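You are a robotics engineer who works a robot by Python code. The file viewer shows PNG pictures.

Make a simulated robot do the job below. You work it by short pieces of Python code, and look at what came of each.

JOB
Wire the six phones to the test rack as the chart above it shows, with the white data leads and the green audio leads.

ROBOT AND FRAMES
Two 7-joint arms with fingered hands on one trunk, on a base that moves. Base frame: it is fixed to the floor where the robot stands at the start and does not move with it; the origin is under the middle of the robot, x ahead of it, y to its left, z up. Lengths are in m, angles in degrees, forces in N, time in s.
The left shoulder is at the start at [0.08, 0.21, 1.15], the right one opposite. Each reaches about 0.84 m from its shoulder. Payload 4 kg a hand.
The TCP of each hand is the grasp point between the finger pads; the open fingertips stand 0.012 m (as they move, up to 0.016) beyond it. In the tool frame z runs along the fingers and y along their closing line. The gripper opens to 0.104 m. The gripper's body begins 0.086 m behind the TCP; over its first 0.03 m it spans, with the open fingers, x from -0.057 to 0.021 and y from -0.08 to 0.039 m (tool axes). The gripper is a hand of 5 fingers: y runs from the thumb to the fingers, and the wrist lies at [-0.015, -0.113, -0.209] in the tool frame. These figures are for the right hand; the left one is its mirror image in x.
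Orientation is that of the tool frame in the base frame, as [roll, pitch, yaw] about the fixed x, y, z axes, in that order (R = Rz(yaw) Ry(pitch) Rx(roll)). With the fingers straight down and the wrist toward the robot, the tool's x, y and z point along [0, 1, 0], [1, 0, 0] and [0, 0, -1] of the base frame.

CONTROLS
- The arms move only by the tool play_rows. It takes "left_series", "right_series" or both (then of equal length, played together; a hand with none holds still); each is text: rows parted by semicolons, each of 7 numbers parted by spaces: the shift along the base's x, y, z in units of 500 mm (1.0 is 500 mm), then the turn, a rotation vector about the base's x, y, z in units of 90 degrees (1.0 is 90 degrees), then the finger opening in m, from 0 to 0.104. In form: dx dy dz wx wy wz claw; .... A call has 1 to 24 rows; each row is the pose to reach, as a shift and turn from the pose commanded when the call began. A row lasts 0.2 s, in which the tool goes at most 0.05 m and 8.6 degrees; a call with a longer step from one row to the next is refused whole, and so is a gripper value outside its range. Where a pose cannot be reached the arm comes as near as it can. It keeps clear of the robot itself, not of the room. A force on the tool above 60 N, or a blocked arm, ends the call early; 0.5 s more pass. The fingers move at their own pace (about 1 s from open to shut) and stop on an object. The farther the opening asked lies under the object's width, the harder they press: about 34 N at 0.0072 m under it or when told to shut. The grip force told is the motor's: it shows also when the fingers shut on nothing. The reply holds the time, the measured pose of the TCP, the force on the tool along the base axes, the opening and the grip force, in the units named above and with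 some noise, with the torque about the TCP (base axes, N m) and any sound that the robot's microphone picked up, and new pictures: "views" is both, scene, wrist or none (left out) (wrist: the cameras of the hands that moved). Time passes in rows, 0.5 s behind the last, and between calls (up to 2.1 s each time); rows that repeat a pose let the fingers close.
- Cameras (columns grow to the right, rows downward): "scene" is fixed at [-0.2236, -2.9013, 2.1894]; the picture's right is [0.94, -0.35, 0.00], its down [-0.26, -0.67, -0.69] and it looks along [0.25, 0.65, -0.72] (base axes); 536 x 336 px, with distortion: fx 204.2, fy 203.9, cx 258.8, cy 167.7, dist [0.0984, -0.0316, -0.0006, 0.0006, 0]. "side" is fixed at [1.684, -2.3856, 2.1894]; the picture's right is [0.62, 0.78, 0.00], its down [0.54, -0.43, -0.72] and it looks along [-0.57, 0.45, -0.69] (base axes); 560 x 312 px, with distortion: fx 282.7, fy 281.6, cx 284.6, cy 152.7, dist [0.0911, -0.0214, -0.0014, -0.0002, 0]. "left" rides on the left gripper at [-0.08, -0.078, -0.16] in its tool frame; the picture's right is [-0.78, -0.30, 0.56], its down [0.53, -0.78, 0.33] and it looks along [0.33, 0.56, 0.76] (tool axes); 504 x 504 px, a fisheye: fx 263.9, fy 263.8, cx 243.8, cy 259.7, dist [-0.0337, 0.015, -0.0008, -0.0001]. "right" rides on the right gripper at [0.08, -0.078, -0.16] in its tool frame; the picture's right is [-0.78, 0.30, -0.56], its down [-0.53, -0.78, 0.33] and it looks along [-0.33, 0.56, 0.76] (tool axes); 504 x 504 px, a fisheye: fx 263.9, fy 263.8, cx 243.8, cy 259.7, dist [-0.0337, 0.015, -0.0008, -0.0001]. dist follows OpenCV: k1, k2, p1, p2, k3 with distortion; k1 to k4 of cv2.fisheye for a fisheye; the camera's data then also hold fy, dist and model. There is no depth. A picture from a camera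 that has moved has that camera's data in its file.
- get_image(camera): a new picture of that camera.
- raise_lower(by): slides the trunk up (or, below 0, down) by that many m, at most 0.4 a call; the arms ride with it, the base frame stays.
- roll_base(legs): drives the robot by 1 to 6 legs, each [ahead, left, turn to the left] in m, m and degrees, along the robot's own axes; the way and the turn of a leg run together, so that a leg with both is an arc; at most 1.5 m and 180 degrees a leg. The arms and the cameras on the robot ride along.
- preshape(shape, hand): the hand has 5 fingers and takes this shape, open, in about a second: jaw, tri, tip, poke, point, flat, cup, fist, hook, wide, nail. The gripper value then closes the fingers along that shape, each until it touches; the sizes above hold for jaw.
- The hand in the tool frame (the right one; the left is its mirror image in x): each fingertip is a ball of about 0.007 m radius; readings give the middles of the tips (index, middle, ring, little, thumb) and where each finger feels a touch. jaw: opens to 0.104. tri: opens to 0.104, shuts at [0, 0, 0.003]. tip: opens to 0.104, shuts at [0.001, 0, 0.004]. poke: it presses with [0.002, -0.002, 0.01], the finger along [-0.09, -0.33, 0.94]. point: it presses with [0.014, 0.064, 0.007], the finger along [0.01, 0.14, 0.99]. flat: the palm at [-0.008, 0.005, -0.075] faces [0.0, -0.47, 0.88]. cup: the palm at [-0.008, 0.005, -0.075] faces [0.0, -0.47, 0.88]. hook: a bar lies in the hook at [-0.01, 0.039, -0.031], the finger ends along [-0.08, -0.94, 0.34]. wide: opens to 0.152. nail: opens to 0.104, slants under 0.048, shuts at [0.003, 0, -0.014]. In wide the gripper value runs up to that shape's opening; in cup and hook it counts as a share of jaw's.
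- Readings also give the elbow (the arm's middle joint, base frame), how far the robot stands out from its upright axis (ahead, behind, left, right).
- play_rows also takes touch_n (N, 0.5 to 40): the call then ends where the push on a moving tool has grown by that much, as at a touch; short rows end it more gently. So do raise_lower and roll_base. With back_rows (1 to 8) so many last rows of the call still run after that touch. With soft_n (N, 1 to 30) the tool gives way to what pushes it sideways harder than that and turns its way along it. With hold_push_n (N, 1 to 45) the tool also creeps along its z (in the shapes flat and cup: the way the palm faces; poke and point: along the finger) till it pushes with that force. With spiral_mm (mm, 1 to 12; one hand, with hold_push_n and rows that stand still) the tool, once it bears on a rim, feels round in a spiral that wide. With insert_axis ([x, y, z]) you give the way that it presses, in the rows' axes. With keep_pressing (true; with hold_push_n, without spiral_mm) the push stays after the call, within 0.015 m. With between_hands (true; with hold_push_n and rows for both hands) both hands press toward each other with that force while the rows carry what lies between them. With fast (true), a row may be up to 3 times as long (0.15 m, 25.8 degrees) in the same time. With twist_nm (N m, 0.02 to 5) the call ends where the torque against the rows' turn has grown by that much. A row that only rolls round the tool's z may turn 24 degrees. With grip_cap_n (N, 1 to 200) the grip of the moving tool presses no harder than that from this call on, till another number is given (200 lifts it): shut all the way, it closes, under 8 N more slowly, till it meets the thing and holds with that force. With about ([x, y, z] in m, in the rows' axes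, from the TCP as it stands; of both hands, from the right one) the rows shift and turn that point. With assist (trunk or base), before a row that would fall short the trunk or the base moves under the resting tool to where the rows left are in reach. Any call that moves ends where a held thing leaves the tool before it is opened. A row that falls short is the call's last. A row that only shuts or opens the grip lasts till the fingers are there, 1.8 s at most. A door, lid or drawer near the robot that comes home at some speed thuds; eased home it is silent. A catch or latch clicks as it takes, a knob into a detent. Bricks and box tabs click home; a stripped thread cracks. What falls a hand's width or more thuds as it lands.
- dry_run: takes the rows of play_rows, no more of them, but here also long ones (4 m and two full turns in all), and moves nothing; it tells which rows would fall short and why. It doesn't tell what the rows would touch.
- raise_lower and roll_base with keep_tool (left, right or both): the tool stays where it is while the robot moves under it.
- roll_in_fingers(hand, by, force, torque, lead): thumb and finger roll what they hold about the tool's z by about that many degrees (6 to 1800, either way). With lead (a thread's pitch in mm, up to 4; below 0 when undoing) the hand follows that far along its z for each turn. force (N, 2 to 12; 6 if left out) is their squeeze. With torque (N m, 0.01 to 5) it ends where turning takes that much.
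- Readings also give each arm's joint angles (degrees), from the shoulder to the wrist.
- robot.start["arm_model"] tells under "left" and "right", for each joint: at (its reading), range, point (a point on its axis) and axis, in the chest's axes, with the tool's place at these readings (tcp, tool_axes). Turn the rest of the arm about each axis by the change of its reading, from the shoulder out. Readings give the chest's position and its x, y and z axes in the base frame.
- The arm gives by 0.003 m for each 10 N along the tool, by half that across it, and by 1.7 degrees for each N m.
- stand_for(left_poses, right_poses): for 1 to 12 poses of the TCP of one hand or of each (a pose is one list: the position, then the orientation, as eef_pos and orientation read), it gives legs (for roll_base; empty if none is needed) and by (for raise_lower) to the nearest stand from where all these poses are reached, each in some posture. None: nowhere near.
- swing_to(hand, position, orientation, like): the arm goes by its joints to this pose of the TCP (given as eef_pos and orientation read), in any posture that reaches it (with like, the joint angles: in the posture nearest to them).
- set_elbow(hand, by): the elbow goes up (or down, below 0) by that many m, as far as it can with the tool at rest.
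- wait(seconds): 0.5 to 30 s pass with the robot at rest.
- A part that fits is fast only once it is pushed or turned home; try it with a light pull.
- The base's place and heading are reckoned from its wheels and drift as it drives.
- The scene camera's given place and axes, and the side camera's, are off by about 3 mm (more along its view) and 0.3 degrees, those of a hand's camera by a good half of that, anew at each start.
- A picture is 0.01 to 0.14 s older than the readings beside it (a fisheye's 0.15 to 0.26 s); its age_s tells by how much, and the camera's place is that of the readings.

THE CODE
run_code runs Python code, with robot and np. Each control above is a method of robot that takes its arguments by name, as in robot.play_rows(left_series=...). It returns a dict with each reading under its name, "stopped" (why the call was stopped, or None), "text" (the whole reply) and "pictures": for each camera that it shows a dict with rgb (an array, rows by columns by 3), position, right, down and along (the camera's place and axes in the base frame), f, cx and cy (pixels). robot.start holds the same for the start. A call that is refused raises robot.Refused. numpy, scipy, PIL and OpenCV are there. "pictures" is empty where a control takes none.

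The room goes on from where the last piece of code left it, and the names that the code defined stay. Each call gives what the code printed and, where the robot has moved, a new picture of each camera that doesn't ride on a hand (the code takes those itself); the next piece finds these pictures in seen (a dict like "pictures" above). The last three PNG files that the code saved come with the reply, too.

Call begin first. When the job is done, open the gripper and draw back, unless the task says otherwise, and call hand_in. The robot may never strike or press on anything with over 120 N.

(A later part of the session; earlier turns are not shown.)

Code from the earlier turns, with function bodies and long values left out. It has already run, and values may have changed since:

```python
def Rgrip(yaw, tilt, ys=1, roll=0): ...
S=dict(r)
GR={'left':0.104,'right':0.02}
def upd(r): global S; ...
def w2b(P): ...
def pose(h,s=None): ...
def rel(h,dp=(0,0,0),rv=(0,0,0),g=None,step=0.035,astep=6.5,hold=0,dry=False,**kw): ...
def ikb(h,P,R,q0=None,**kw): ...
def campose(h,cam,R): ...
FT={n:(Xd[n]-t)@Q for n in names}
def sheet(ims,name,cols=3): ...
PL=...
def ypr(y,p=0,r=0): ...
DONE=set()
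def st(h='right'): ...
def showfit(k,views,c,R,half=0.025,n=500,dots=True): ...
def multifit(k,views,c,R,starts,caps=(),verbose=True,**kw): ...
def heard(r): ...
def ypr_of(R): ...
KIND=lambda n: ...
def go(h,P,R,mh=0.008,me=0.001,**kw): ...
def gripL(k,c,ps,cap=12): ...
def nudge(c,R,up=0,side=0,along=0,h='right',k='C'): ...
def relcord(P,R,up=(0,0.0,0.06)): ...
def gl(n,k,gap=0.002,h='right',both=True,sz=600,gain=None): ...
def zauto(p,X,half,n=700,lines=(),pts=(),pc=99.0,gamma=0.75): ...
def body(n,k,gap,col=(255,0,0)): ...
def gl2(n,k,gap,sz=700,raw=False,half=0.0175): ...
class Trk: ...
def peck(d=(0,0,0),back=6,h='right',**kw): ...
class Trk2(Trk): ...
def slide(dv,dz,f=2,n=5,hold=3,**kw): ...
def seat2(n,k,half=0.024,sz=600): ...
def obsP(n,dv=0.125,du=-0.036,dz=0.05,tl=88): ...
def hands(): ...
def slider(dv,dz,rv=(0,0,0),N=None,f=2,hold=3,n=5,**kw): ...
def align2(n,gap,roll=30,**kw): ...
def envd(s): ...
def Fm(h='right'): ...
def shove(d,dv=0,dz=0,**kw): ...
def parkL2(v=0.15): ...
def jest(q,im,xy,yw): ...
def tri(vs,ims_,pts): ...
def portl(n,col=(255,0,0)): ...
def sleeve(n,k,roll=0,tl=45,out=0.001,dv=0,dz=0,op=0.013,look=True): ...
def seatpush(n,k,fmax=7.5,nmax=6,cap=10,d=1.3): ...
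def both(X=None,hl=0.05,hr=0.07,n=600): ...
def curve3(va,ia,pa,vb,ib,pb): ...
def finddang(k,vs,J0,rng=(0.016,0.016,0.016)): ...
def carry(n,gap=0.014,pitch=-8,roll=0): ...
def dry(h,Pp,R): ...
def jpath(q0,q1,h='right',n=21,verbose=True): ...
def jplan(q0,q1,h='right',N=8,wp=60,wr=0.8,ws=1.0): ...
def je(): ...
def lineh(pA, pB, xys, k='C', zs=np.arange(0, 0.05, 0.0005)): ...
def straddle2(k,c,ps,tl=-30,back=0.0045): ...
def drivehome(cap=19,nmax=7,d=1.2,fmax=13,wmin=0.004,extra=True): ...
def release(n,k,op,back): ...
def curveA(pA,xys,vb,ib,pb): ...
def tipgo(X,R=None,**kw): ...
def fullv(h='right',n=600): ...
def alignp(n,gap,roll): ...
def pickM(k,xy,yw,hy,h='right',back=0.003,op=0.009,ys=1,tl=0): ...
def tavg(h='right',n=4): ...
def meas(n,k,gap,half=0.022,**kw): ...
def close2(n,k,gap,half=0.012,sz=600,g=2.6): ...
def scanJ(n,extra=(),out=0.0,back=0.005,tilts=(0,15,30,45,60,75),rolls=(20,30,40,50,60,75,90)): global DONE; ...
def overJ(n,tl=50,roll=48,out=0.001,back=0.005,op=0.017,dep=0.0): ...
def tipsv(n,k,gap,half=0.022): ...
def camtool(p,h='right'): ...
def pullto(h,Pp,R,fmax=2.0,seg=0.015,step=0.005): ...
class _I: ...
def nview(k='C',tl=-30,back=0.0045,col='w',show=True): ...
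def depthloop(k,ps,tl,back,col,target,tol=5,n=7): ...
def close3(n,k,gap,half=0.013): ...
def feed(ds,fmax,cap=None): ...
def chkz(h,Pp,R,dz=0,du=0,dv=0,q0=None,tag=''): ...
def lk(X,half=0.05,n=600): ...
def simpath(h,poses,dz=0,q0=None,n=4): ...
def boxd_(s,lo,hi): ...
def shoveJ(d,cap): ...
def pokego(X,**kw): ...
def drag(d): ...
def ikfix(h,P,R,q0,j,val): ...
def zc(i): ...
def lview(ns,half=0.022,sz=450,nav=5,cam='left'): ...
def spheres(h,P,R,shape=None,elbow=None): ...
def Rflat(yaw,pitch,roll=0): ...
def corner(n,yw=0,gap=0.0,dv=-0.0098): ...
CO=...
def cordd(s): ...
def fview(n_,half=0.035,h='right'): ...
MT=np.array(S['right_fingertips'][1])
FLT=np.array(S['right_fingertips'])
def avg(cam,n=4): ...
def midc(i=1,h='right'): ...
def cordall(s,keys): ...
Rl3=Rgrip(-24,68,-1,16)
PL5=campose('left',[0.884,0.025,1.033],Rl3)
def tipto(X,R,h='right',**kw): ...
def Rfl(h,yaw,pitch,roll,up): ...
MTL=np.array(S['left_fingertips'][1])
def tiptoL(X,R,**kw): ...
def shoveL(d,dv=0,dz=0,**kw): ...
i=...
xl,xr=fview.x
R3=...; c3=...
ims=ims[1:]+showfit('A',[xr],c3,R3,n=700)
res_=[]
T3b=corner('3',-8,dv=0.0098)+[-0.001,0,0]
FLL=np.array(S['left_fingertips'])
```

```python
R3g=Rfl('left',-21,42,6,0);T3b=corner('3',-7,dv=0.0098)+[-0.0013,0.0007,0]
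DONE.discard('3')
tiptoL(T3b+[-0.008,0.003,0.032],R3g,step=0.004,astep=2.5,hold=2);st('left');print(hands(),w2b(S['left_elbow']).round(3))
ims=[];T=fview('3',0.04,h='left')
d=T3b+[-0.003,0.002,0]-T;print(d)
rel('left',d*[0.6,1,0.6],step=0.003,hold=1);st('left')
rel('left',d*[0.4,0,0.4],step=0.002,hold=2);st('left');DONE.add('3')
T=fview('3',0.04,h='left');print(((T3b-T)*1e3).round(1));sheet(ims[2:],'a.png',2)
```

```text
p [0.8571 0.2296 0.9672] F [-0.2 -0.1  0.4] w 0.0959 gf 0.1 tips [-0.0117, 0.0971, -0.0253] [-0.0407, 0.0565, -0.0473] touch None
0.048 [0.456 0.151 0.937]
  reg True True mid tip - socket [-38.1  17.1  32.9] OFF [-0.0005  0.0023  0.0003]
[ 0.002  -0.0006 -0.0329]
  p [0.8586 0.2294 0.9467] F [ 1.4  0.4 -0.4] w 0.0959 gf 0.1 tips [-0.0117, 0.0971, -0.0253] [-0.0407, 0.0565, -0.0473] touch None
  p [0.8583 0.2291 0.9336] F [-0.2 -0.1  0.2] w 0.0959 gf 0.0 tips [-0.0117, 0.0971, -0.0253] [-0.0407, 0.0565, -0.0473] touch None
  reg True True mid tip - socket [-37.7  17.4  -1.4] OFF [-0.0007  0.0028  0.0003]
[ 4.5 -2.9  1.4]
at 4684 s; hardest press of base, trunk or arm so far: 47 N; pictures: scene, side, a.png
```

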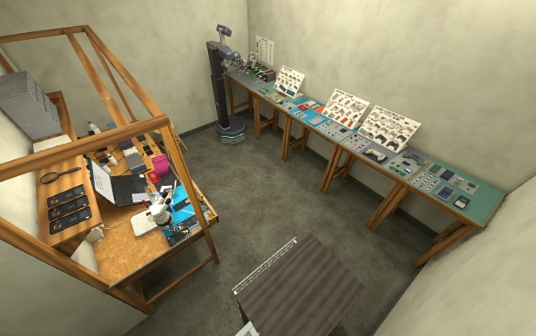

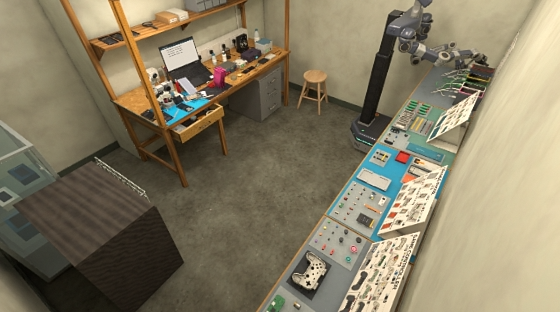

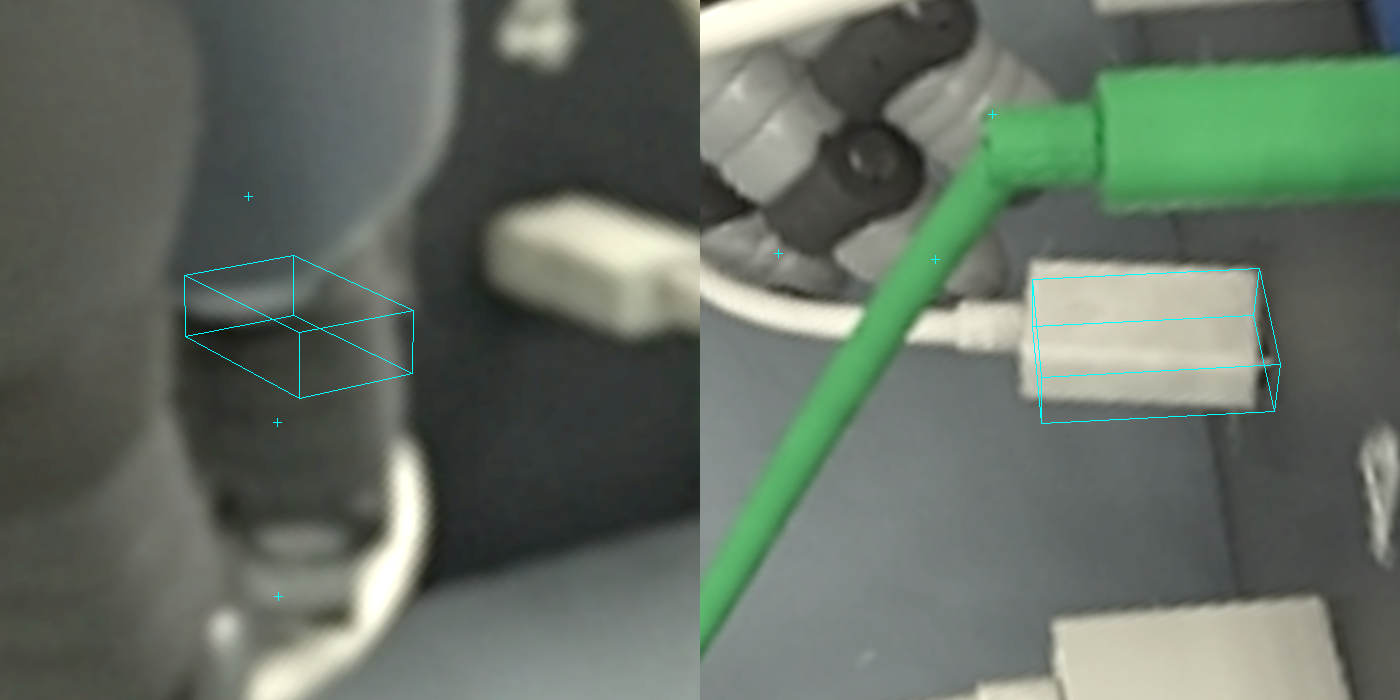

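```python
ims=[]
r=shoveL(2.5,-2.5,1.3)
for i in range(6):
    F=Fm('left')
    r=shoveL(0.8 if F[0]>-2 else 0,-1.0,0)
    if i in(2,5): T=fview('3',0.03,h='left')
    if Fm('left')[0]<-7 or np.abs(Fm('left')[1:]).max()>3.5 or r['stopped']: T=fview('3',0.03,h='left');break
sheet(ims[1::2],'a.png',2)
```

```text
shove 2.5 F [-0.4  0.   0. ]  None []
  shove 0.8 F [ 0.3 -0.4 -0.2]  None []
  shove 0.8 F [-0.6  0.7  0.6]  [ 6.2 -1.  -0. ] [1]
  shove 0.8 F [-0.9  0.4 -0.3]  [ 5.6 -0.4  0.6] [1]
  reg True True mid tip - socket [-31.7  12.8  -1.3] OFF [-0.0003  0.0032 -0.0002]
  shove 0.8 F [-2.5  1.  -0.2]  [ 4.9 -2.5 -0.4] [1]
  shove 0 F [-2.5  0.9 -0.2]  [ 5.7 -0.3  1.1] [1]
  shove 0 F [-3.4  1.1  0.2]  [ 4.6 -0.3  0.2] [1]
  reg True True mid tip - socket [-34.4  11.6  -0.1] OFF [-0.0003  0.0038 -0.0004]
at 4697 s; hardest press of base, trunk or arm so far: 47 N; pictures: scene, side, a.png
```

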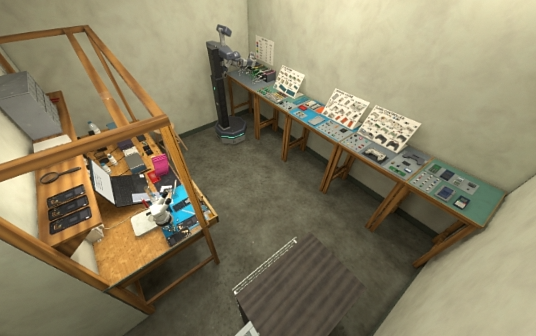

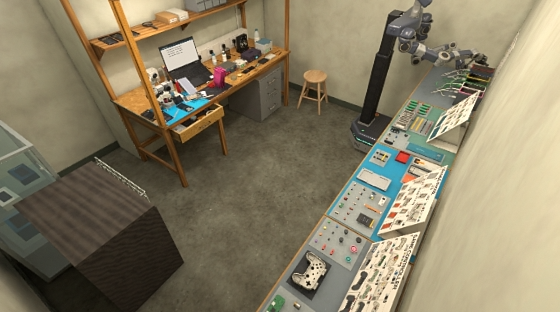

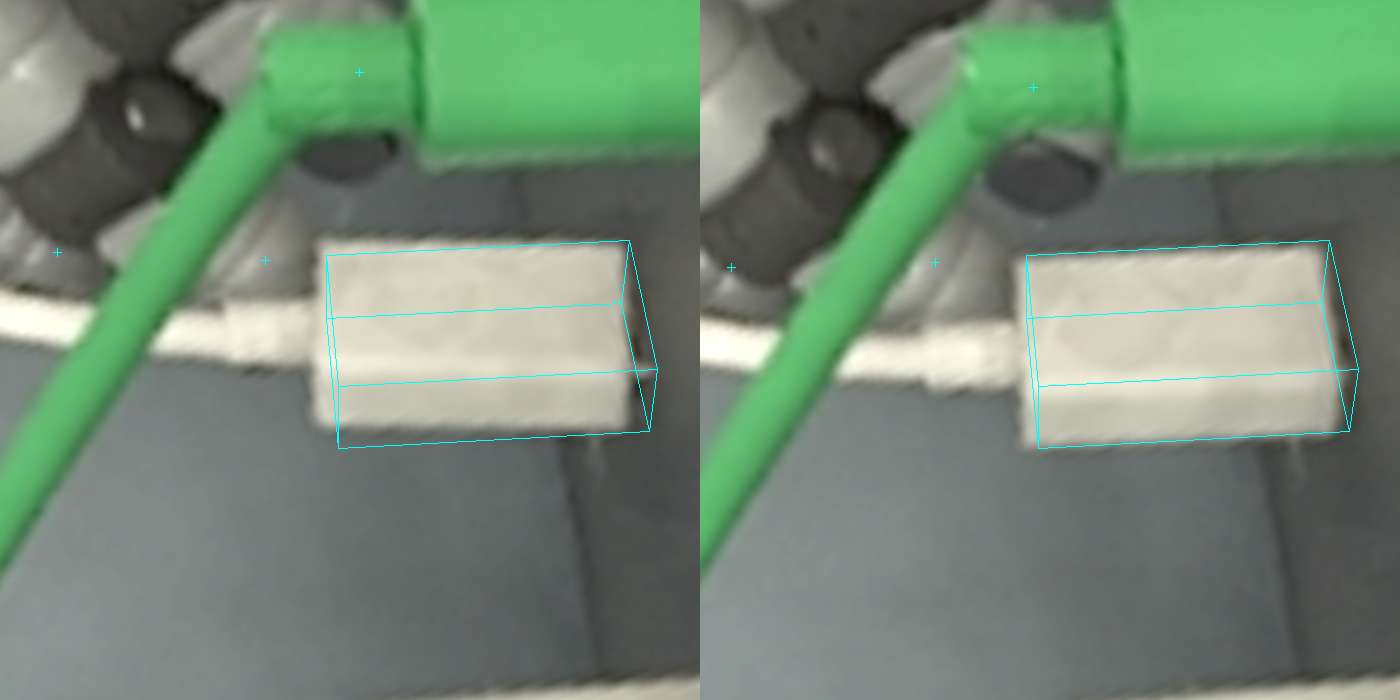

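```python
ims=[];sn=False
for i in range(6):
    F=Fm('left')
    r=shoveL(1.0,-0.3 if F[1]<1.3 else 0,float(np.clip(F[2]*0.25,-0.4,0.4)) if abs(F[2])>0.8 else 0);sn|=heard(r)
    c=midc(1,'left')
    if i==2: T=fview('3',0.03,h='left')
    if sn or Fm('left')[0]<-10 or np.abs(Fm('left')[1:]).max()>3.5 or r['stopped'] or c is None or c[1]<-3.8: break
T=fview('3',0.03,h='left');sheet(ims[1::2],'a.png',2)
```

```text
shove 1.0 F [-4.2  1.1  0.1]  [ 4.3 -2.7  1.7] [1]
  shove 1.0 F [-3.2  1.2 -0. ]  [5.6 0.6 0.5] [1]
  shove 1.0 F [-5.2  1.1 -0.1]  [ 4.7 -0.3  0.4] [1]
  reg True True mid tip - socket [-32.    8.4  -1.1] OFF [-0.0007  0.0032 -0.0006]
  shove 1.0 F [-6.5  1.9 -0.3]  [ 5.8  0.1 -1.1] [1]
  shove 1.0 F [-8.   1.9 -0.1]  [ 5.6  0.1 -0.6] [1]
  shove 1.0 F [-8.7  2.3  0.4]  [ 5.7  0.5 -0.9] [1]
  reg True True mid tip - socket [-29.6   6.5  -2.3] OFF [-0.0009  0.0033 -0.0008]
at 4707 s; hardest press of base, trunk or arm so far: 47 N; pictures: scene, side, a.png
```

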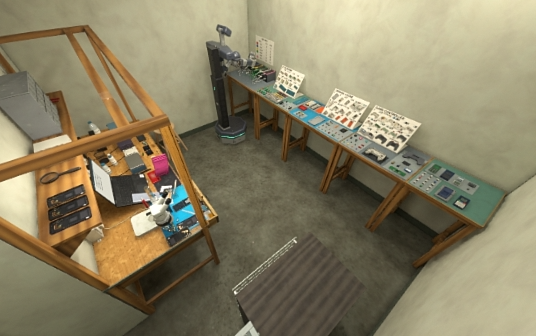

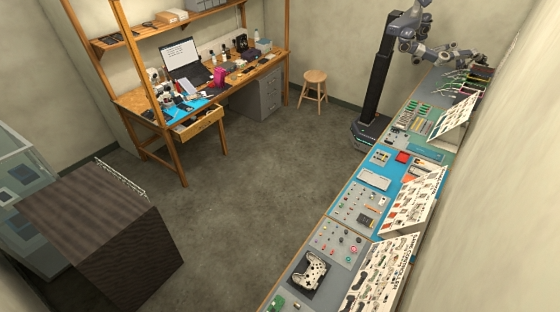

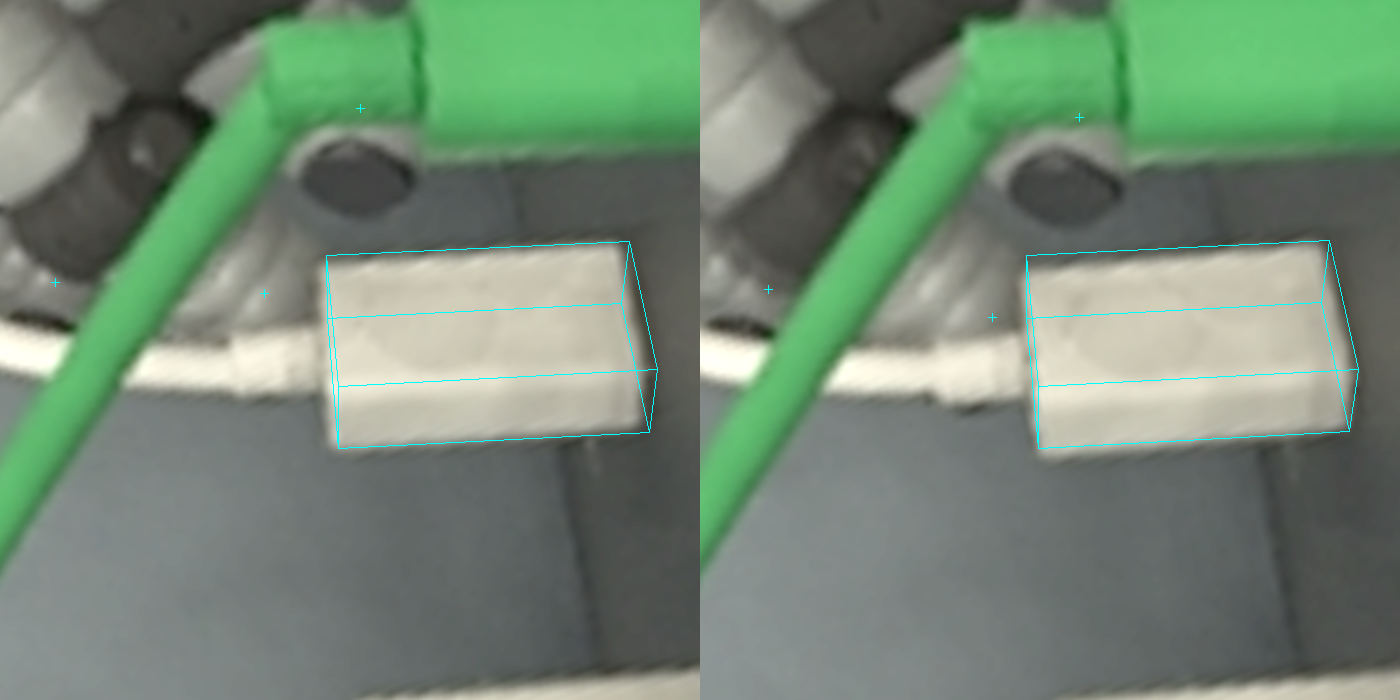

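```python
ims=[]
for i in range(3):
    r=shoveL(0.9,0.5,0.3)
    c=midc(1,'left')
    if heard(r) or Fm('left')[0]<-10.5 or np.abs(Fm('left')[1:]).max()>3.5 or r['stopped'] or c is None or c[1]<-3.8: break
x=lview(['3','4'],half=0.022,sz=700,cam='right');sheet(ims,'a.png',2)
```

```text
shove 0.9 F [-10.8   3.3   0.7]  [ 3.3  0.3 -0.5] [1]
  reg True cam [ 0.872 -0.022  1.042]
at 4709 s; hardest press of base, trunk or arm so far: 47 N; pictures: scene, side, a.png
```

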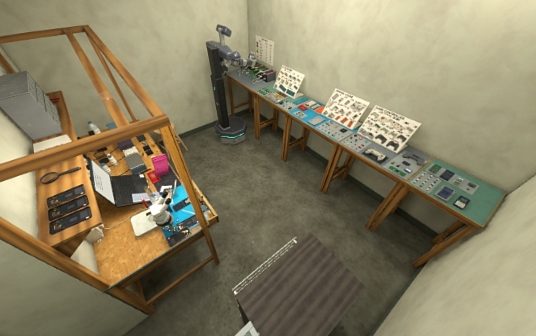

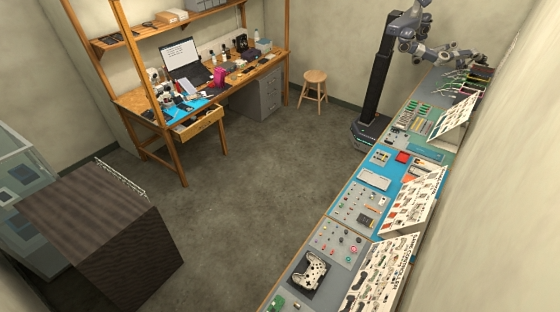

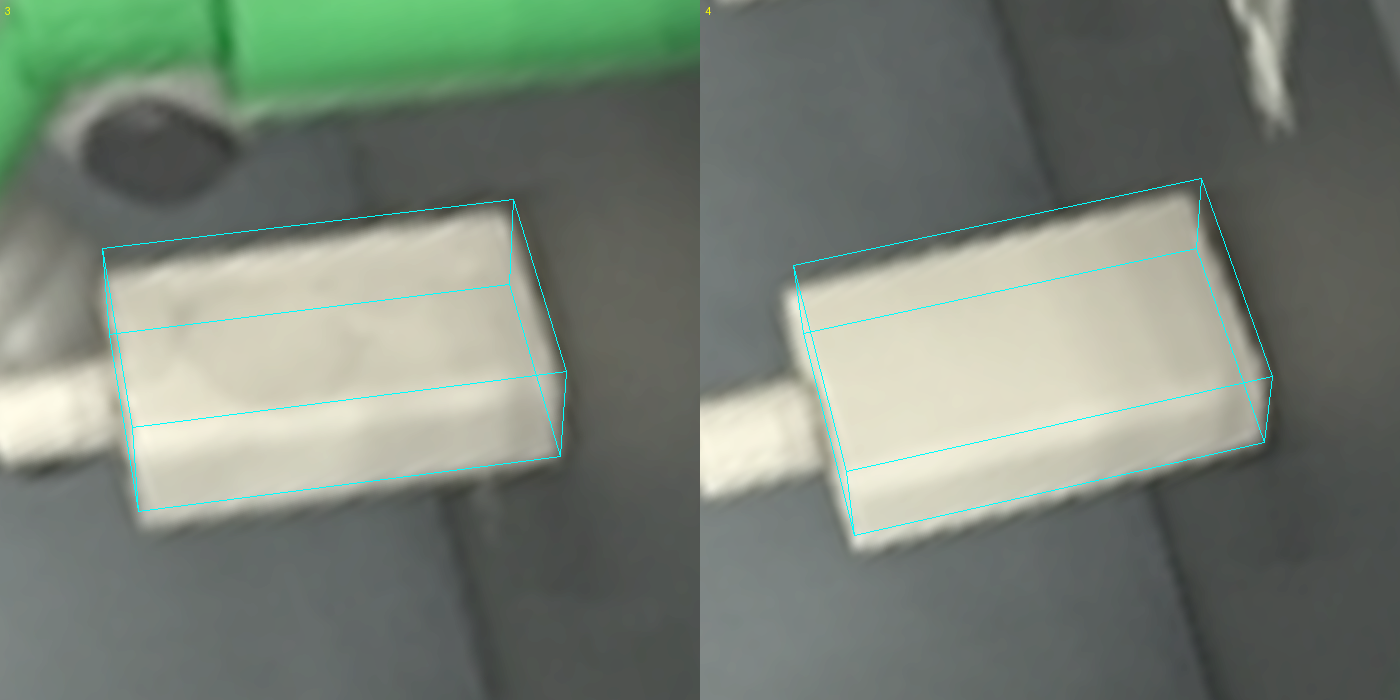

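```python
r=rel('left',[-0.006,0.0025,0],step=0.001,hold=2);st('left');print(r['stopped'])
r=rel('left',[-0.005,0.005,0.002],step=0.002,hold=1);st('left');print(r['stopped'])
r=rel('left',[-0.003,0.003,0.03],step=0.004,hold=1);st('left');print(r['stopped'],hands())
P,R=pose('left');go('left',P+[-0.06,0.012,0.04],R,step=0.01,hold=1);st('left');print(hands(),w2b(S['left_elbow']).round(3))
upd(robot.wait(seconds=3))
ims=[];x=lview(['3','4','1','blueC','blueJ','redC'],cam='right');sheet(ims,'a.png',3)
```

```text
p [0.8647 0.2207 0.9363] F [-5.4 -0.8  0.1] w 0.0959 gf 0.3 tips [-0.0117, 0.0971, -0.0253] [-0.0407, 0.0565, -0.0473] touch [None, [0.0149, 0.1065, -0.0148], None, None, None]
None
  p [0.8616 0.23   0.9367] F [ 0.5  1.2 -0.2] w 0.0959 gf 0.0 tips [-0.0117, 0.0971, -0.0253] [-0.0407, 0.0565, -0.0473] touch None
None
  p [0.8586 0.2323 0.9665] F [ 0.4 -0.3 -0.9] w 0.0959 gf 0.1 tips [-0.0117, 0.0971, -0.0253] [-0.0407, 0.0565, -0.0473] touch None
None 0.046
  p [0.8    0.242  1.0076] F [0.  0.  0.5] w 0.0959 gf 0.0 tips [-0.0117, 0.0971, -0.0253] [-0.0407, 0.0565, -0.0473] touch None
0.07 [0.449 0.147 0.937]
  reg True cam [ 0.873 -0.022  1.042]
at 4721 s; hardest press of base, trunk or arm so far: 47 N; pictures: scene, side, a.png
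```

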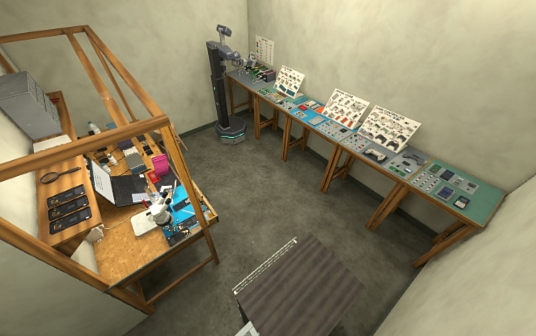

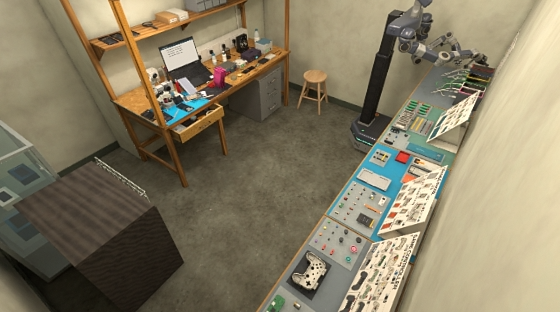

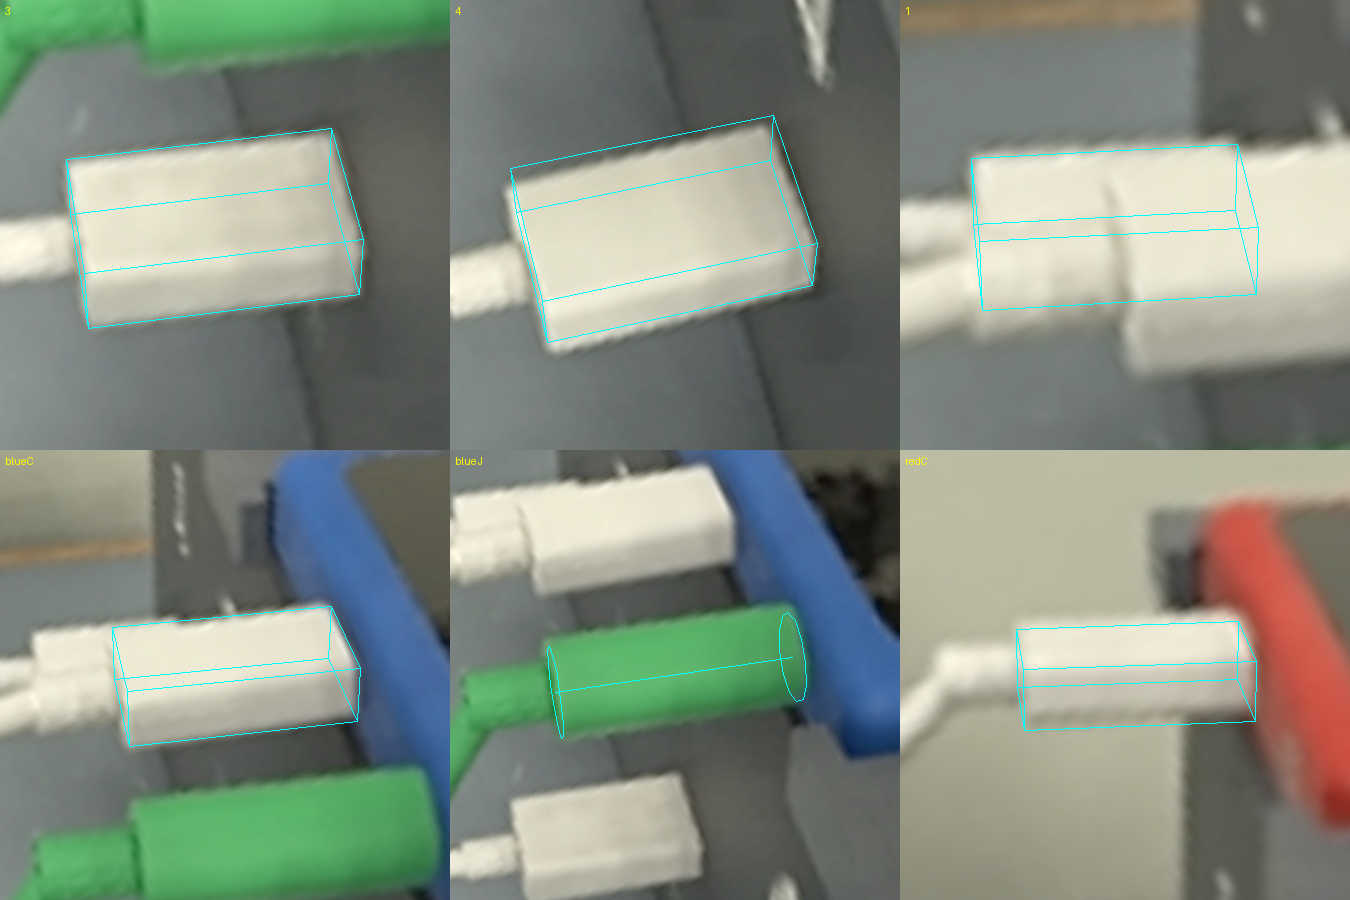

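```python
P,R=pose('left');go('left',P+[-0.05,-0.01,0.03],R,step=0.02,hold=1);print(hands(),w2b(S['left_elbow']).round(3),S['left_joint angles'])
Ro=Rgrip(22,66,1,-16)
ims=[]
for v,ns in ((-0.075,['A','yellowC','yellowJ']),(-0.125,['B','C']),(-0.20,['D','greenC','greenJ']),(-0.16,['C'])):
    go('right',campose('right',[0.884,v,1.036],Ro),Ro,step=0.02,hold=2);x=lview(ns,half=0.02,sz=450,cam='right')
sheet(ims,'a.png',3)
```

```text
0.115 [0.445 0.147 0.935] [60.4, 16.5, -18.8, 131.9, 42.4, -104.7, -124.0]
  reg True cam [ 0.884 -0.076  1.036]
  reg True cam [ 0.881 -0.122  1.037]
  reg True cam [ 0.882 -0.2    1.036]
  reg True cam [ 0.884 -0.16   1.036]
at 4730 s; hardest press of base, trunk or arm so far: 47 N; pictures: scene, side, a.png
```

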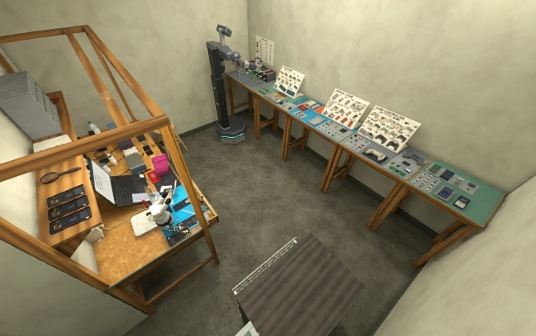

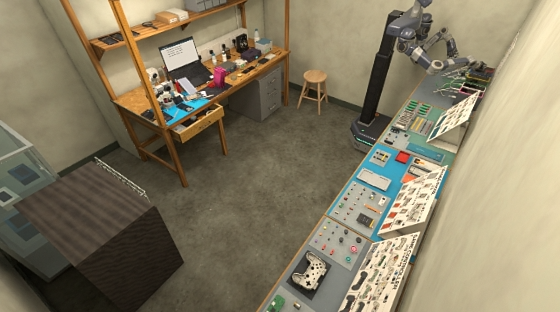

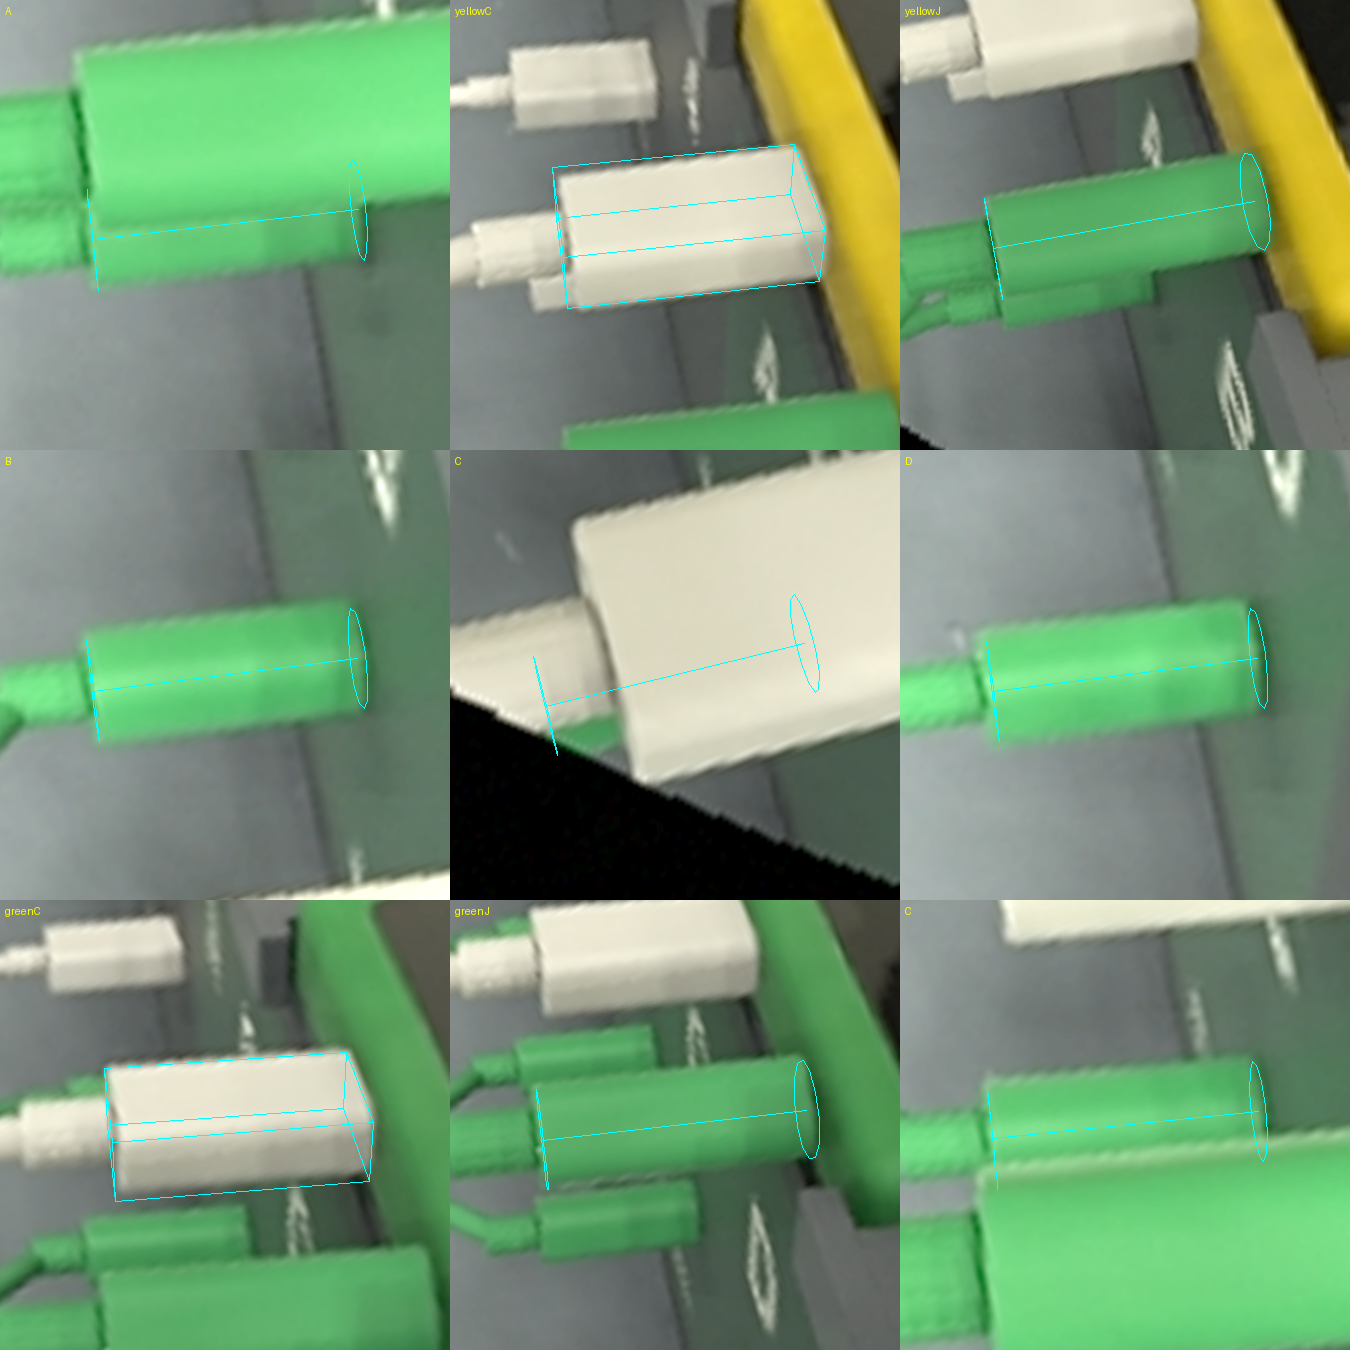

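```python
ims=[]
for v,ns in ((-0.128,['B']),(-0.205,['D']),(-0.185,['D'])):
    go('right',campose('right',[0.893,v,1.032],Ro),Ro,step=0.015,hold=2);x=avg('right',6)
    for n_ in ns:
        ims.append(zauto(x,FT[n_]+[-0.012,0,0],0.017,460,lines=body(n_,'J',-PL['J']['l'],(0,255,255))))
for v,ns in ((-0.27,['5','whiteC','whiteJ']),(-0.315,['6']),(-0.39,['8','pinkC'])):
    go('right',campose('right',[0.886,v,1.036],Ro),Ro,step=0.02,hold=2);x=lview(ns,half=0.02,sz=460,cam='right')
sheet(ims,'a.png',3)
```

```text
reg True cam [ 0.886 -0.271  1.036]
  reg True cam [ 0.884 -0.314  1.037]
  reg True cam [ 0.885 -0.389  1.038]
at 4741 s; hardest press of base, trunk or arm so far: 47 N; pictures: scene, side, a.png
```

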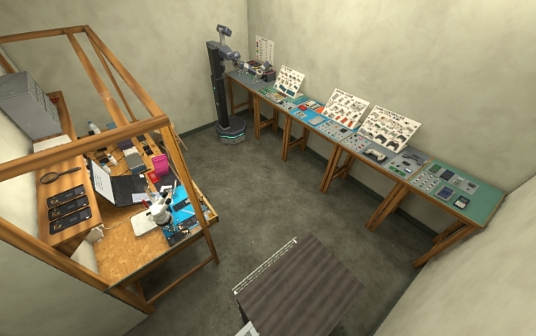

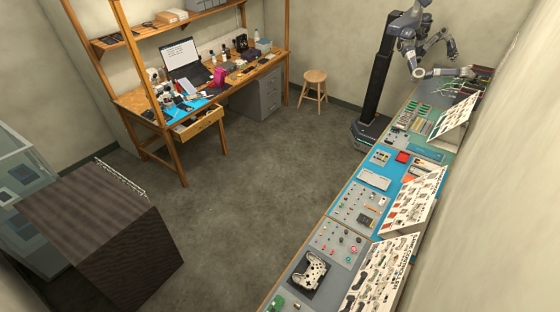

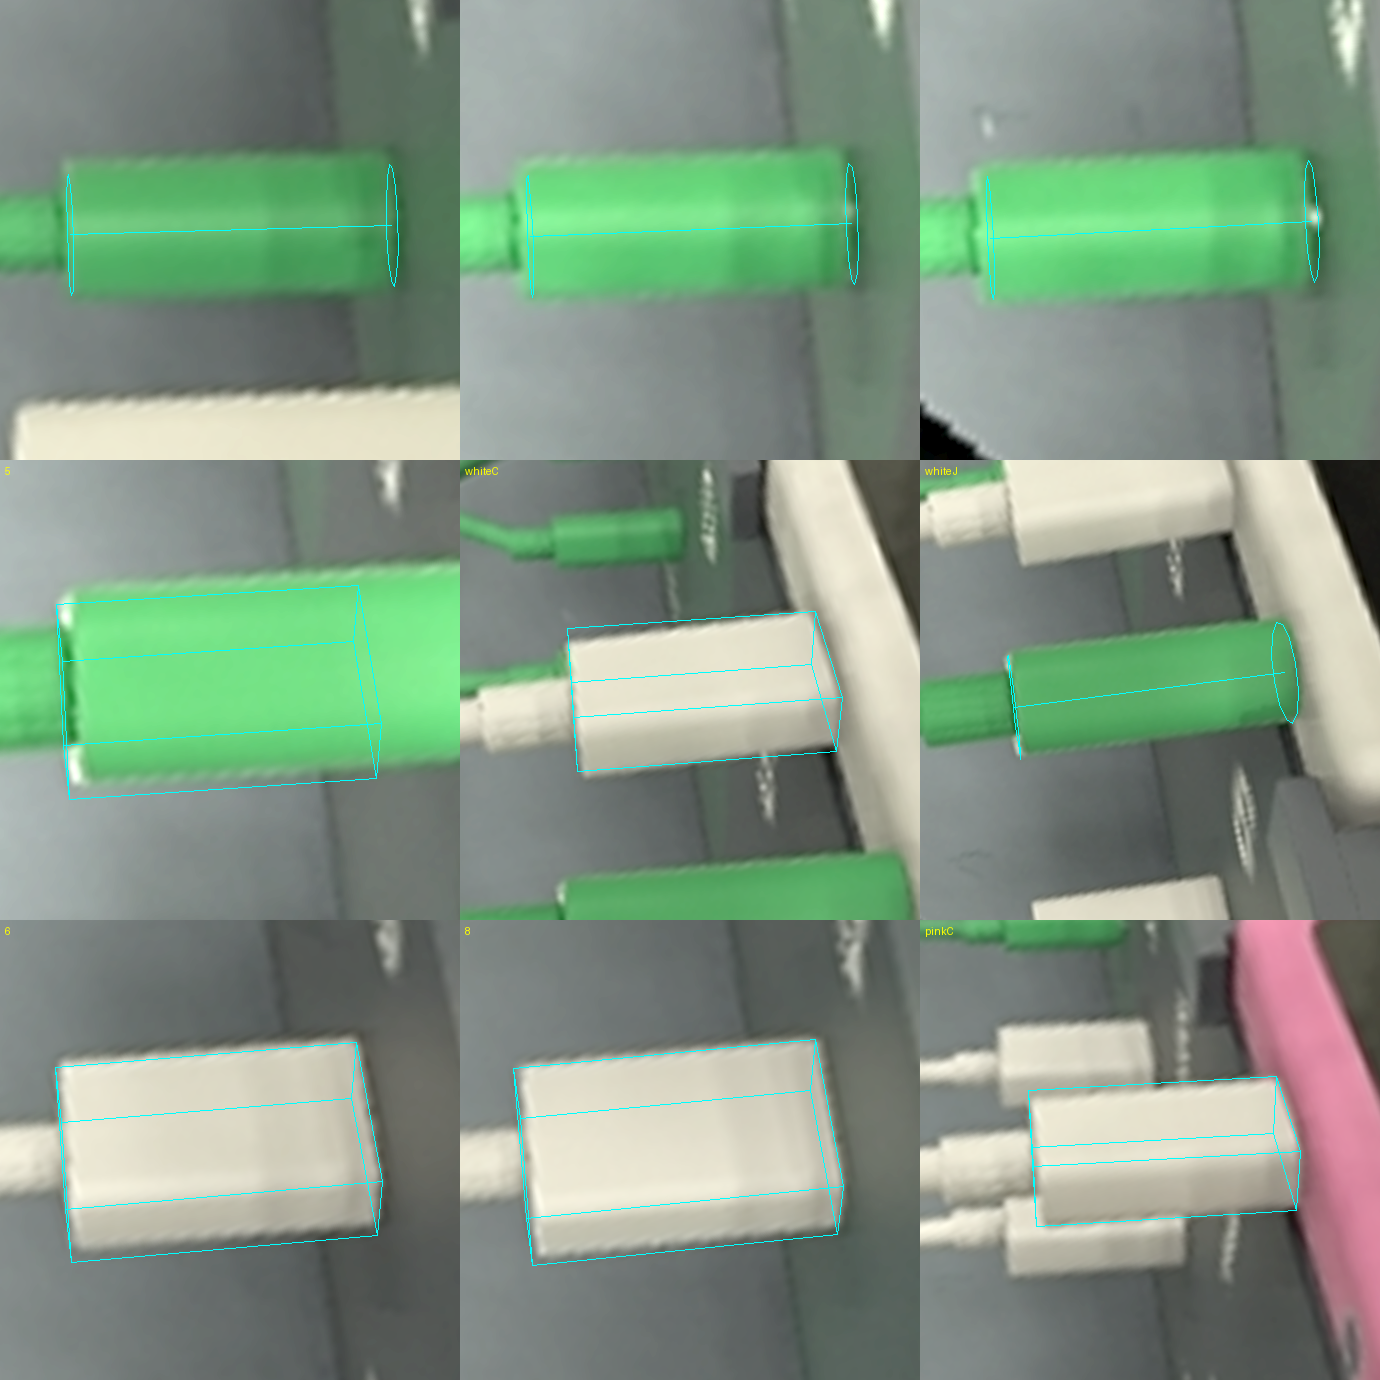

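```python
CO['greenC']=[(0.878,-0.091,0.961),(0.85,-0.09,0.957),(0.835,-0.075,0.955),(0.82,-0.04,0.95),(0.83,-0.02,0.945),(0.845,-0.04,0.935),(0.84,-0.06,0.915),(0.825,-0.065,0.89)]
CO['five']=[(0.874,-0.162,0.898),(0.85,-0.155,0.893),(0.835,-0.135,0.885),(0.83,-0.10,0.875)]
DONE.discard('D')
def nestJ(n,phi): return FT[n]+[-PL['J']['L']-0.0045,0.0085*np.cos(np.radians(phi)),0.0085*np.sin(np.radians(phi))]
out=[]
for h in ('right','left'):
    sx=np.array([1 if h=='right' else -1,1,1]);res_=[]
    for phi in (180,135,90):
        X=nestJ('D',phi)
        for yw in (0,10,20,30,40):
            for pt in (35,45,55):
                for ro in (0,15,30,45):
                    R=Rfl(h,yw,pt,ro,0);P=X+[0.002,0,0]-R@(MT*sx);s=spheres(h,P,R,shape='flat');ev=envd(s);c=cordall(s,['greenJ','whiteC','whiteJ','greenC'])
                    far=s[np.linalg.norm(s[:,:3]-X,axis=1)>0.012];c2=cordall(far,['D','B','five'])
                    tips=P+(FLT*sx)@R.T;own=min(np.linalg.norm(tips[i]-(FT['D']-[np.clip(FT['D'][0]-tips[i][0],0,0.024),0,0]))-0.012 for i in (0,2,3))
                    res_.append((min(c,c2+0.004,ev['plugs'],ev['rack'],own),phi,yw,pt,ro,c,c2,ev['plugs'],ev['rack'],own))
    res_.sort(reverse=True);print(h)
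    for r_ in res_[:8]:
        R=Rfl(h,*r_[2:5],0);P=nestJ('D',r_[1])-R@(MT*sx);best=None
        for seed in ([S[h+'_joint angles'],[-2,97,-119,94,57,-96,4],[60,8,-35,107,33,-71,-108]]):
            q,e,m,pts=ikb(h,P,R,np.array(seed,float),it=70);key=(e<0.002,m)
            if best is None or key>best[4]: best=(q,e,m,pts,key)
        print('  ',np.round(r_,3),'e',round(best[1],3),'m',round(best[2]),best[0].round(),best[3][3].round(2))
DONE.add('D')
```

```text
right
   [ -0.001 180.     10.     45.      0.      0.003  -0.001  -0.001   0.005   0.012] e 0.0 m 40 [ 30.  63. -98. 104.  19. -75. -18.] [ 0.63 -0.49  1.1 ]
   [ -0.002 180.      0.     55.     15.      0.002  -0.004   0.015  -0.002   0.013] e 0.0 m 45 [ 34.  64. -94. 101.  34. -70. -12.] [ 0.62 -0.5   1.1 ]
   [ -0.002 180.      0.     55.      0.     -0.002  -0.002  -0.001  -0.002   0.011] e 0.0 m 33 [ 20.  75. -97.  97.  39. -82.  -8.] [ 0.67 -0.46  1.16]
   [ -0.002 135.      0.     55.     15.      0.006  -0.004   0.011  -0.002   0.015] e 0.0 m 45 [ 33.  65. -94. 102.  35. -70. -11.] [ 0.62 -0.5   1.11]
   [ -0.004 135.      0.     35.      0.     -0.004  -0.007  -0.004   0.009   0.013] e 0.0 m 38 [ 11.  16. -57. 105. -28. -77. -43.] [ 0.47 -0.36  0.94]
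   [ -0.004 180.     10.     35.      0.      0.003  -0.008   0.001   0.009   0.014] e 0.0 m 41 [  36.   52. -102.  106.   -2.  -72.  -17.] [ 0.59 -0.49  1.05]
   [ -0.004 180.     10.     55.      0.      0.001   0.004  -0.002  -0.004   0.01 ] e 0.0 m 39 [ 26.  72. -94.  98.  38. -76. -23.] [ 0.65 -0.48  1.14]
   [ -0.005 135.     10.     35.      0.     -0.001  -0.009  -0.005   0.009   0.014] e 0.0 m 40 [  35.   53. -101.  107.   -1.  -73.  -16.] [ 0.59 -0.49  1.05]
left
   [ 0.003 90.    10.    35.    45.     0.003 -0.001  0.007  0.007  0.014] e 0.0 m 19 [-52.  28.   1.  77. -70. -96. -66.] [ 0.49 -0.01  0.96]
   [  0.    180.     20.     45.     30.      0.     -0.003   0.001   0.002   0.013] e 0.0 m 16 [-62.  41.  26.  71. -72. -99. -57.] [ 0.49 -0.08  0.99]
   [ -0.001 135.      0.     35.     45.     -0.001  -0.003   0.014   0.009   0.011] e 0.0 m 22 [-36.  22. -19.  86. -61. -93. -69.] [0.5  0.04 0.94]
   [ -0.001 135.      0.     45.     45.      0.003  -0.005   0.013   0.005   0.013] e 0.0 m 19 [-50.  31.   2.  79. -64. -96. -74.] [ 0.5  -0.02  0.96]
   [-0.002 90.    10.    45.    45.    -0.002 -0.002  0.005  0.002  0.015] e 0.0 m 18 [-60.  38.  20.  69. -76. -97. -70.] [ 0.49 -0.07  0.98]
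   [-0.002 90.     0.    45.    45.    -0.002  0.001  0.007  0.005  0.014] e 0.0 m 19 [-50.  30.   2.  80. -64. -96. -75.] [ 0.5  -0.01  0.96]
   [ -0.002 180.     40.     45.      0.     -0.002  -0.001  -0.002   0.009   0.01 ] e 0.0 m 16 [  -7.   88. -114.   81.   61.  -99.   45.] [0.72 0.06 1.23]
   [-0.002 90.     0.    55.    45.     0.001  0.     0.006 -0.002  0.015] e 0.0 m 17 [-58.  41.  20.  70. -72. -98. -79.] [ 0.5  -0.07  0.99]
at 4741 s; hardest press of base, trunk or arm so far: 47 N; pictures: none, as the robot has not moved
```

```python
DONE.discard('D');TD=nestJ('D',172)
def rep(X,R):
    s=spheres('right',X-R@MT,R,shape='flat');ev=envd(s);far=s[np.linalg.norm(s[:,:3]-X,axis=1)>0.012]
    return {k_:round(float(v),3) for k_,v in {**{k_:cordall(s,[k_]) for k_ in ('greenJ','whiteC','whiteJ','greenC')},**{k_:cordall(far,[k_]) for k_ in ('D','B','five')},'plugs':ev['plugs'],'rack':ev['rack']}.items() if v<0.012}
for o in ((8,47,6),(5,50,10),(10,45,8),(3,52,10)):
    R=Rflat(*o);print(o)
    for d in ([0.002,0,0],[-0.002,-0.004,0],[-0.003,-0.012,0.012],[-0.005,-0.018,0.03],[-0.008,-0.022,0.05],[-0.012,-0.022,0.075],[-0.02,-0.02,0.10]): print('   ',d,rep(TD+d,R))
DONE.add('D')
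```

```text
(8, 47, 6)
    [0.002, 0, 0] {'greenJ': 0.007, 'whiteC': 0.01, 'whiteJ': 0.0, 'D': -0.001, 'B': 0.005, 'plugs': 0.004, 'rack': 0.003}
    [-0.002, -0.004, 0] {'greenJ': 0.011, 'whiteC': 0.006, 'whiteJ': -0.001, 'D': -0.002, 'B': 0.007, 'five': 0.009, 'plugs': 0.008, 'rack': 0.007}
    [-0.003, -0.012, 0.012] {'whiteC': 0.004, 'whiteJ': -0.006, 'D': 0.006, 'five': 0.011, 'rack': 0.008}
    [-0.005, -0.018, 0.03] {'whiteC': 0.008, 'whiteJ': -0.005, 'plugs': 0.008, 'rack': 0.011}
    [-0.008, -0.022, 0.05] {'whiteC': 0.011, 'whiteJ': 0.001, 'plugs': 0.011}
    [-0.012, -0.022, 0.075] {}
    [-0.02, -0.02, 0.1] {}
(5, 50, 10)
    [0.002, 0, 0] {'greenJ': 0.009, 'whiteC': 0.012, 'whiteJ': 0.001, 'D': -0.001, 'B': 0.007, 'plugs': 0.009, 'rack': 0.0}
    [-0.002, -0.004, 0] {'greenJ': 0.01, 'whiteC': 0.008, 'whiteJ': -0.0, 'D': -0.003, 'B': 0.01, 'five': 0.01, 'rack': 0.004}
    [-0.003, -0.012, 0.012] {'whiteC': 0.007, 'whiteJ': -0.004, 'D': 0.005, 'five': 0.012, 'rack': 0.005}
    [-0.005, -0.018, 0.03] {'whiteC': 0.012, 'whiteJ': -0.003, 'plugs': 0.011, 'rack': 0.01}
    [-0.008, -0.022, 0.05] {'whiteJ': 0.004}
    [-0.012, -0.022, 0.075] {}
    [-0.02, -0.02, 0.1] {}
(10, 45, 8)
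    [0.002, 0, 0] {'greenJ': 0.01, 'whiteC': 0.004, 'whiteJ': -0.006, 'D': -0.001, 'B': 0.002, 'plugs': 0.006, 'rack': 0.003}
    [-0.002, -0.004, 0] {'greenJ': 0.011, 'whiteC': 0.001, 'whiteJ': -0.007, 'D': -0.004, 'B': 0.004, 'five': 0.008, 'plugs': 0.01, 'rack': 0.007}
    [-0.003, -0.012, 0.012] {'whiteC': -0.002, 'whiteJ': -0.012, 'D': 0.005, 'five': 0.01, 'rack': 0.008}
    [-0.005, -0.018, 0.03] {'whiteC': 0.004, 'whiteJ': -0.011, 'plugs': 0.009, 'rack': 0.011}
    [-0.008, -0.022, 0.05] {'whiteC': 0.008, 'whiteJ': -0.004, 'plugs': 0.011}
    [-0.012, -0.022, 0.075] {'whiteJ': 0.011}
    [-0.02, -0.02, 0.1] {}
(3, 52, 10)
    [0.002, 0, 0] {'greenJ': 0.009, 'whiteJ': 0.004, 'D': -0.003, 'B': 0.009, 'plugs': 0.009, 'rack': -0.001}
    [-0.002, -0.004, 0] {'greenJ': 0.011, 'whiteJ': 0.002, 'D': -0.002, 'B': 0.012, 'five': 0.011, 'rack': 0.003}
    [-0.003, -0.012, 0.012] {'whiteC': 0.011, 'whiteJ': -0.001, 'D': 0.006, 'rack': 0.004}
    [-0.005, -0.018, 0.03] {'whiteJ': 0.001, 'plugs': 0.011, 'rack': 0.008}
    [-0.008, -0.022, 0.05] {'whiteJ': 0.007}
    [-0.012, -0.022, 0.075] {}
    [-0.02, -0.02, 0.1] {}
at 4741 s; hardest press of base, trunk or arm so far: 47 N; pictures: none, as the robot has not moved
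```

```python
P,R=pose('right');go('right',P+[-0.06,-0.02,0.06],Rgrip(15,55,1,-8),step=0.025)
go('right',[0.80,-0.36,1.09],Rgrip(-10,48,1),step=0.03,hold=1);print(S['right_joint angles'],hands())
upd(robot.preshape(shape='flat',hand='right'));GR['right']=0.104;rel('right',g=0.104,hold=3);MT=np.array(S['right_fingertips'][1]);print(MT)
upd(robot.preshape(shape='nail',hand='left'));GR['left']=0.0;rel('left',g=0,hold=4,grip_cap_n=5)
for P_,R_ in [(np.array([0.82,0.18,1.06]),Rgrip(28,58,-1)),(np.array([0.88,0.06,1.06]),Rgrip(15,60,-1)),(np.array([0.96,-0.05,1.07]),Rgrip(-5,62,-1)),(PL5+[0,0.012,0],Rl3)]:
    go('left',P_,R_,step=0.025,hold=1);print(S['left_joint angles'],w2b(S['left_elbow']).round(3),hands())
RD=Rflat(4,49,8)
pp=[(TD+[-0.04,-0.03,0.135]-RD@MT,RD),(TD+[-0.012,-0.018,0.075]-RD@MT,RD),(TD+[-0.005,-0.012,0.03]-RD@MT,RD),(TD+[-0.002,-0.003,0]-RD@MT,RD)]
simpath('right',pp)
```

```text
[83.9, 73.9, -77.1, 122.1, 84.2, -51.5, -63.6] 0.425
[-0.0103  0.1061 -0.0188]
[48.7, 16.4, -19.7, 127.2, 40.8, -83.1, -89.9] [0.456 0.146 0.935] 0.347
[33.7, 22.8, -28.6, 119.0, 34.6, -73.8, -84.6] [0.493 0.152 0.944] 0.239
[22.7, 39.5, -32.2, 95.3, 50.9, -63.7, -94.0] [0.578 0.166 0.986] 0.166
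goto err [ 0.0012 -0.0014 -0.0037]
[16.2, 49.6, -35.7, 70.3, 66.7, -60.2, -130.7] [0.627 0.154 1.023] 0.16
[ 0.803 -0.245  1.055] e 0.0 m 21 [ 36.  89. -86. 119.  52. -82.  -7.] elb [ 0.63 -0.53  1.22] {}
[ 0.831 -0.233  0.995] e 0.0 m 30 [ 34.  78. -91. 111.  39. -79. -10.] elb [ 0.64 -0.52  1.16] {'rack': 0.028, 'plugs': 0.01}
[ 0.838 -0.227  0.95 ] e 0.0 m 36 [ 33.  65. -92. 107.  28. -78. -16.] elb [ 0.62 -0.5   1.1 ] {'rack': 0.011, 'plugs': 0.002}
[ 0.841 -0.218  0.92 ] e 0.0 m 37 [ 32.  52. -87. 104.  18. -78. -24.] elb [ 0.59 -0.48  1.04] {'rack': 0.007, 'plugs': -0.0}
at 4763 s; hardest press of base, trunk or arm so far: 47 N; pictures: scene, side
```

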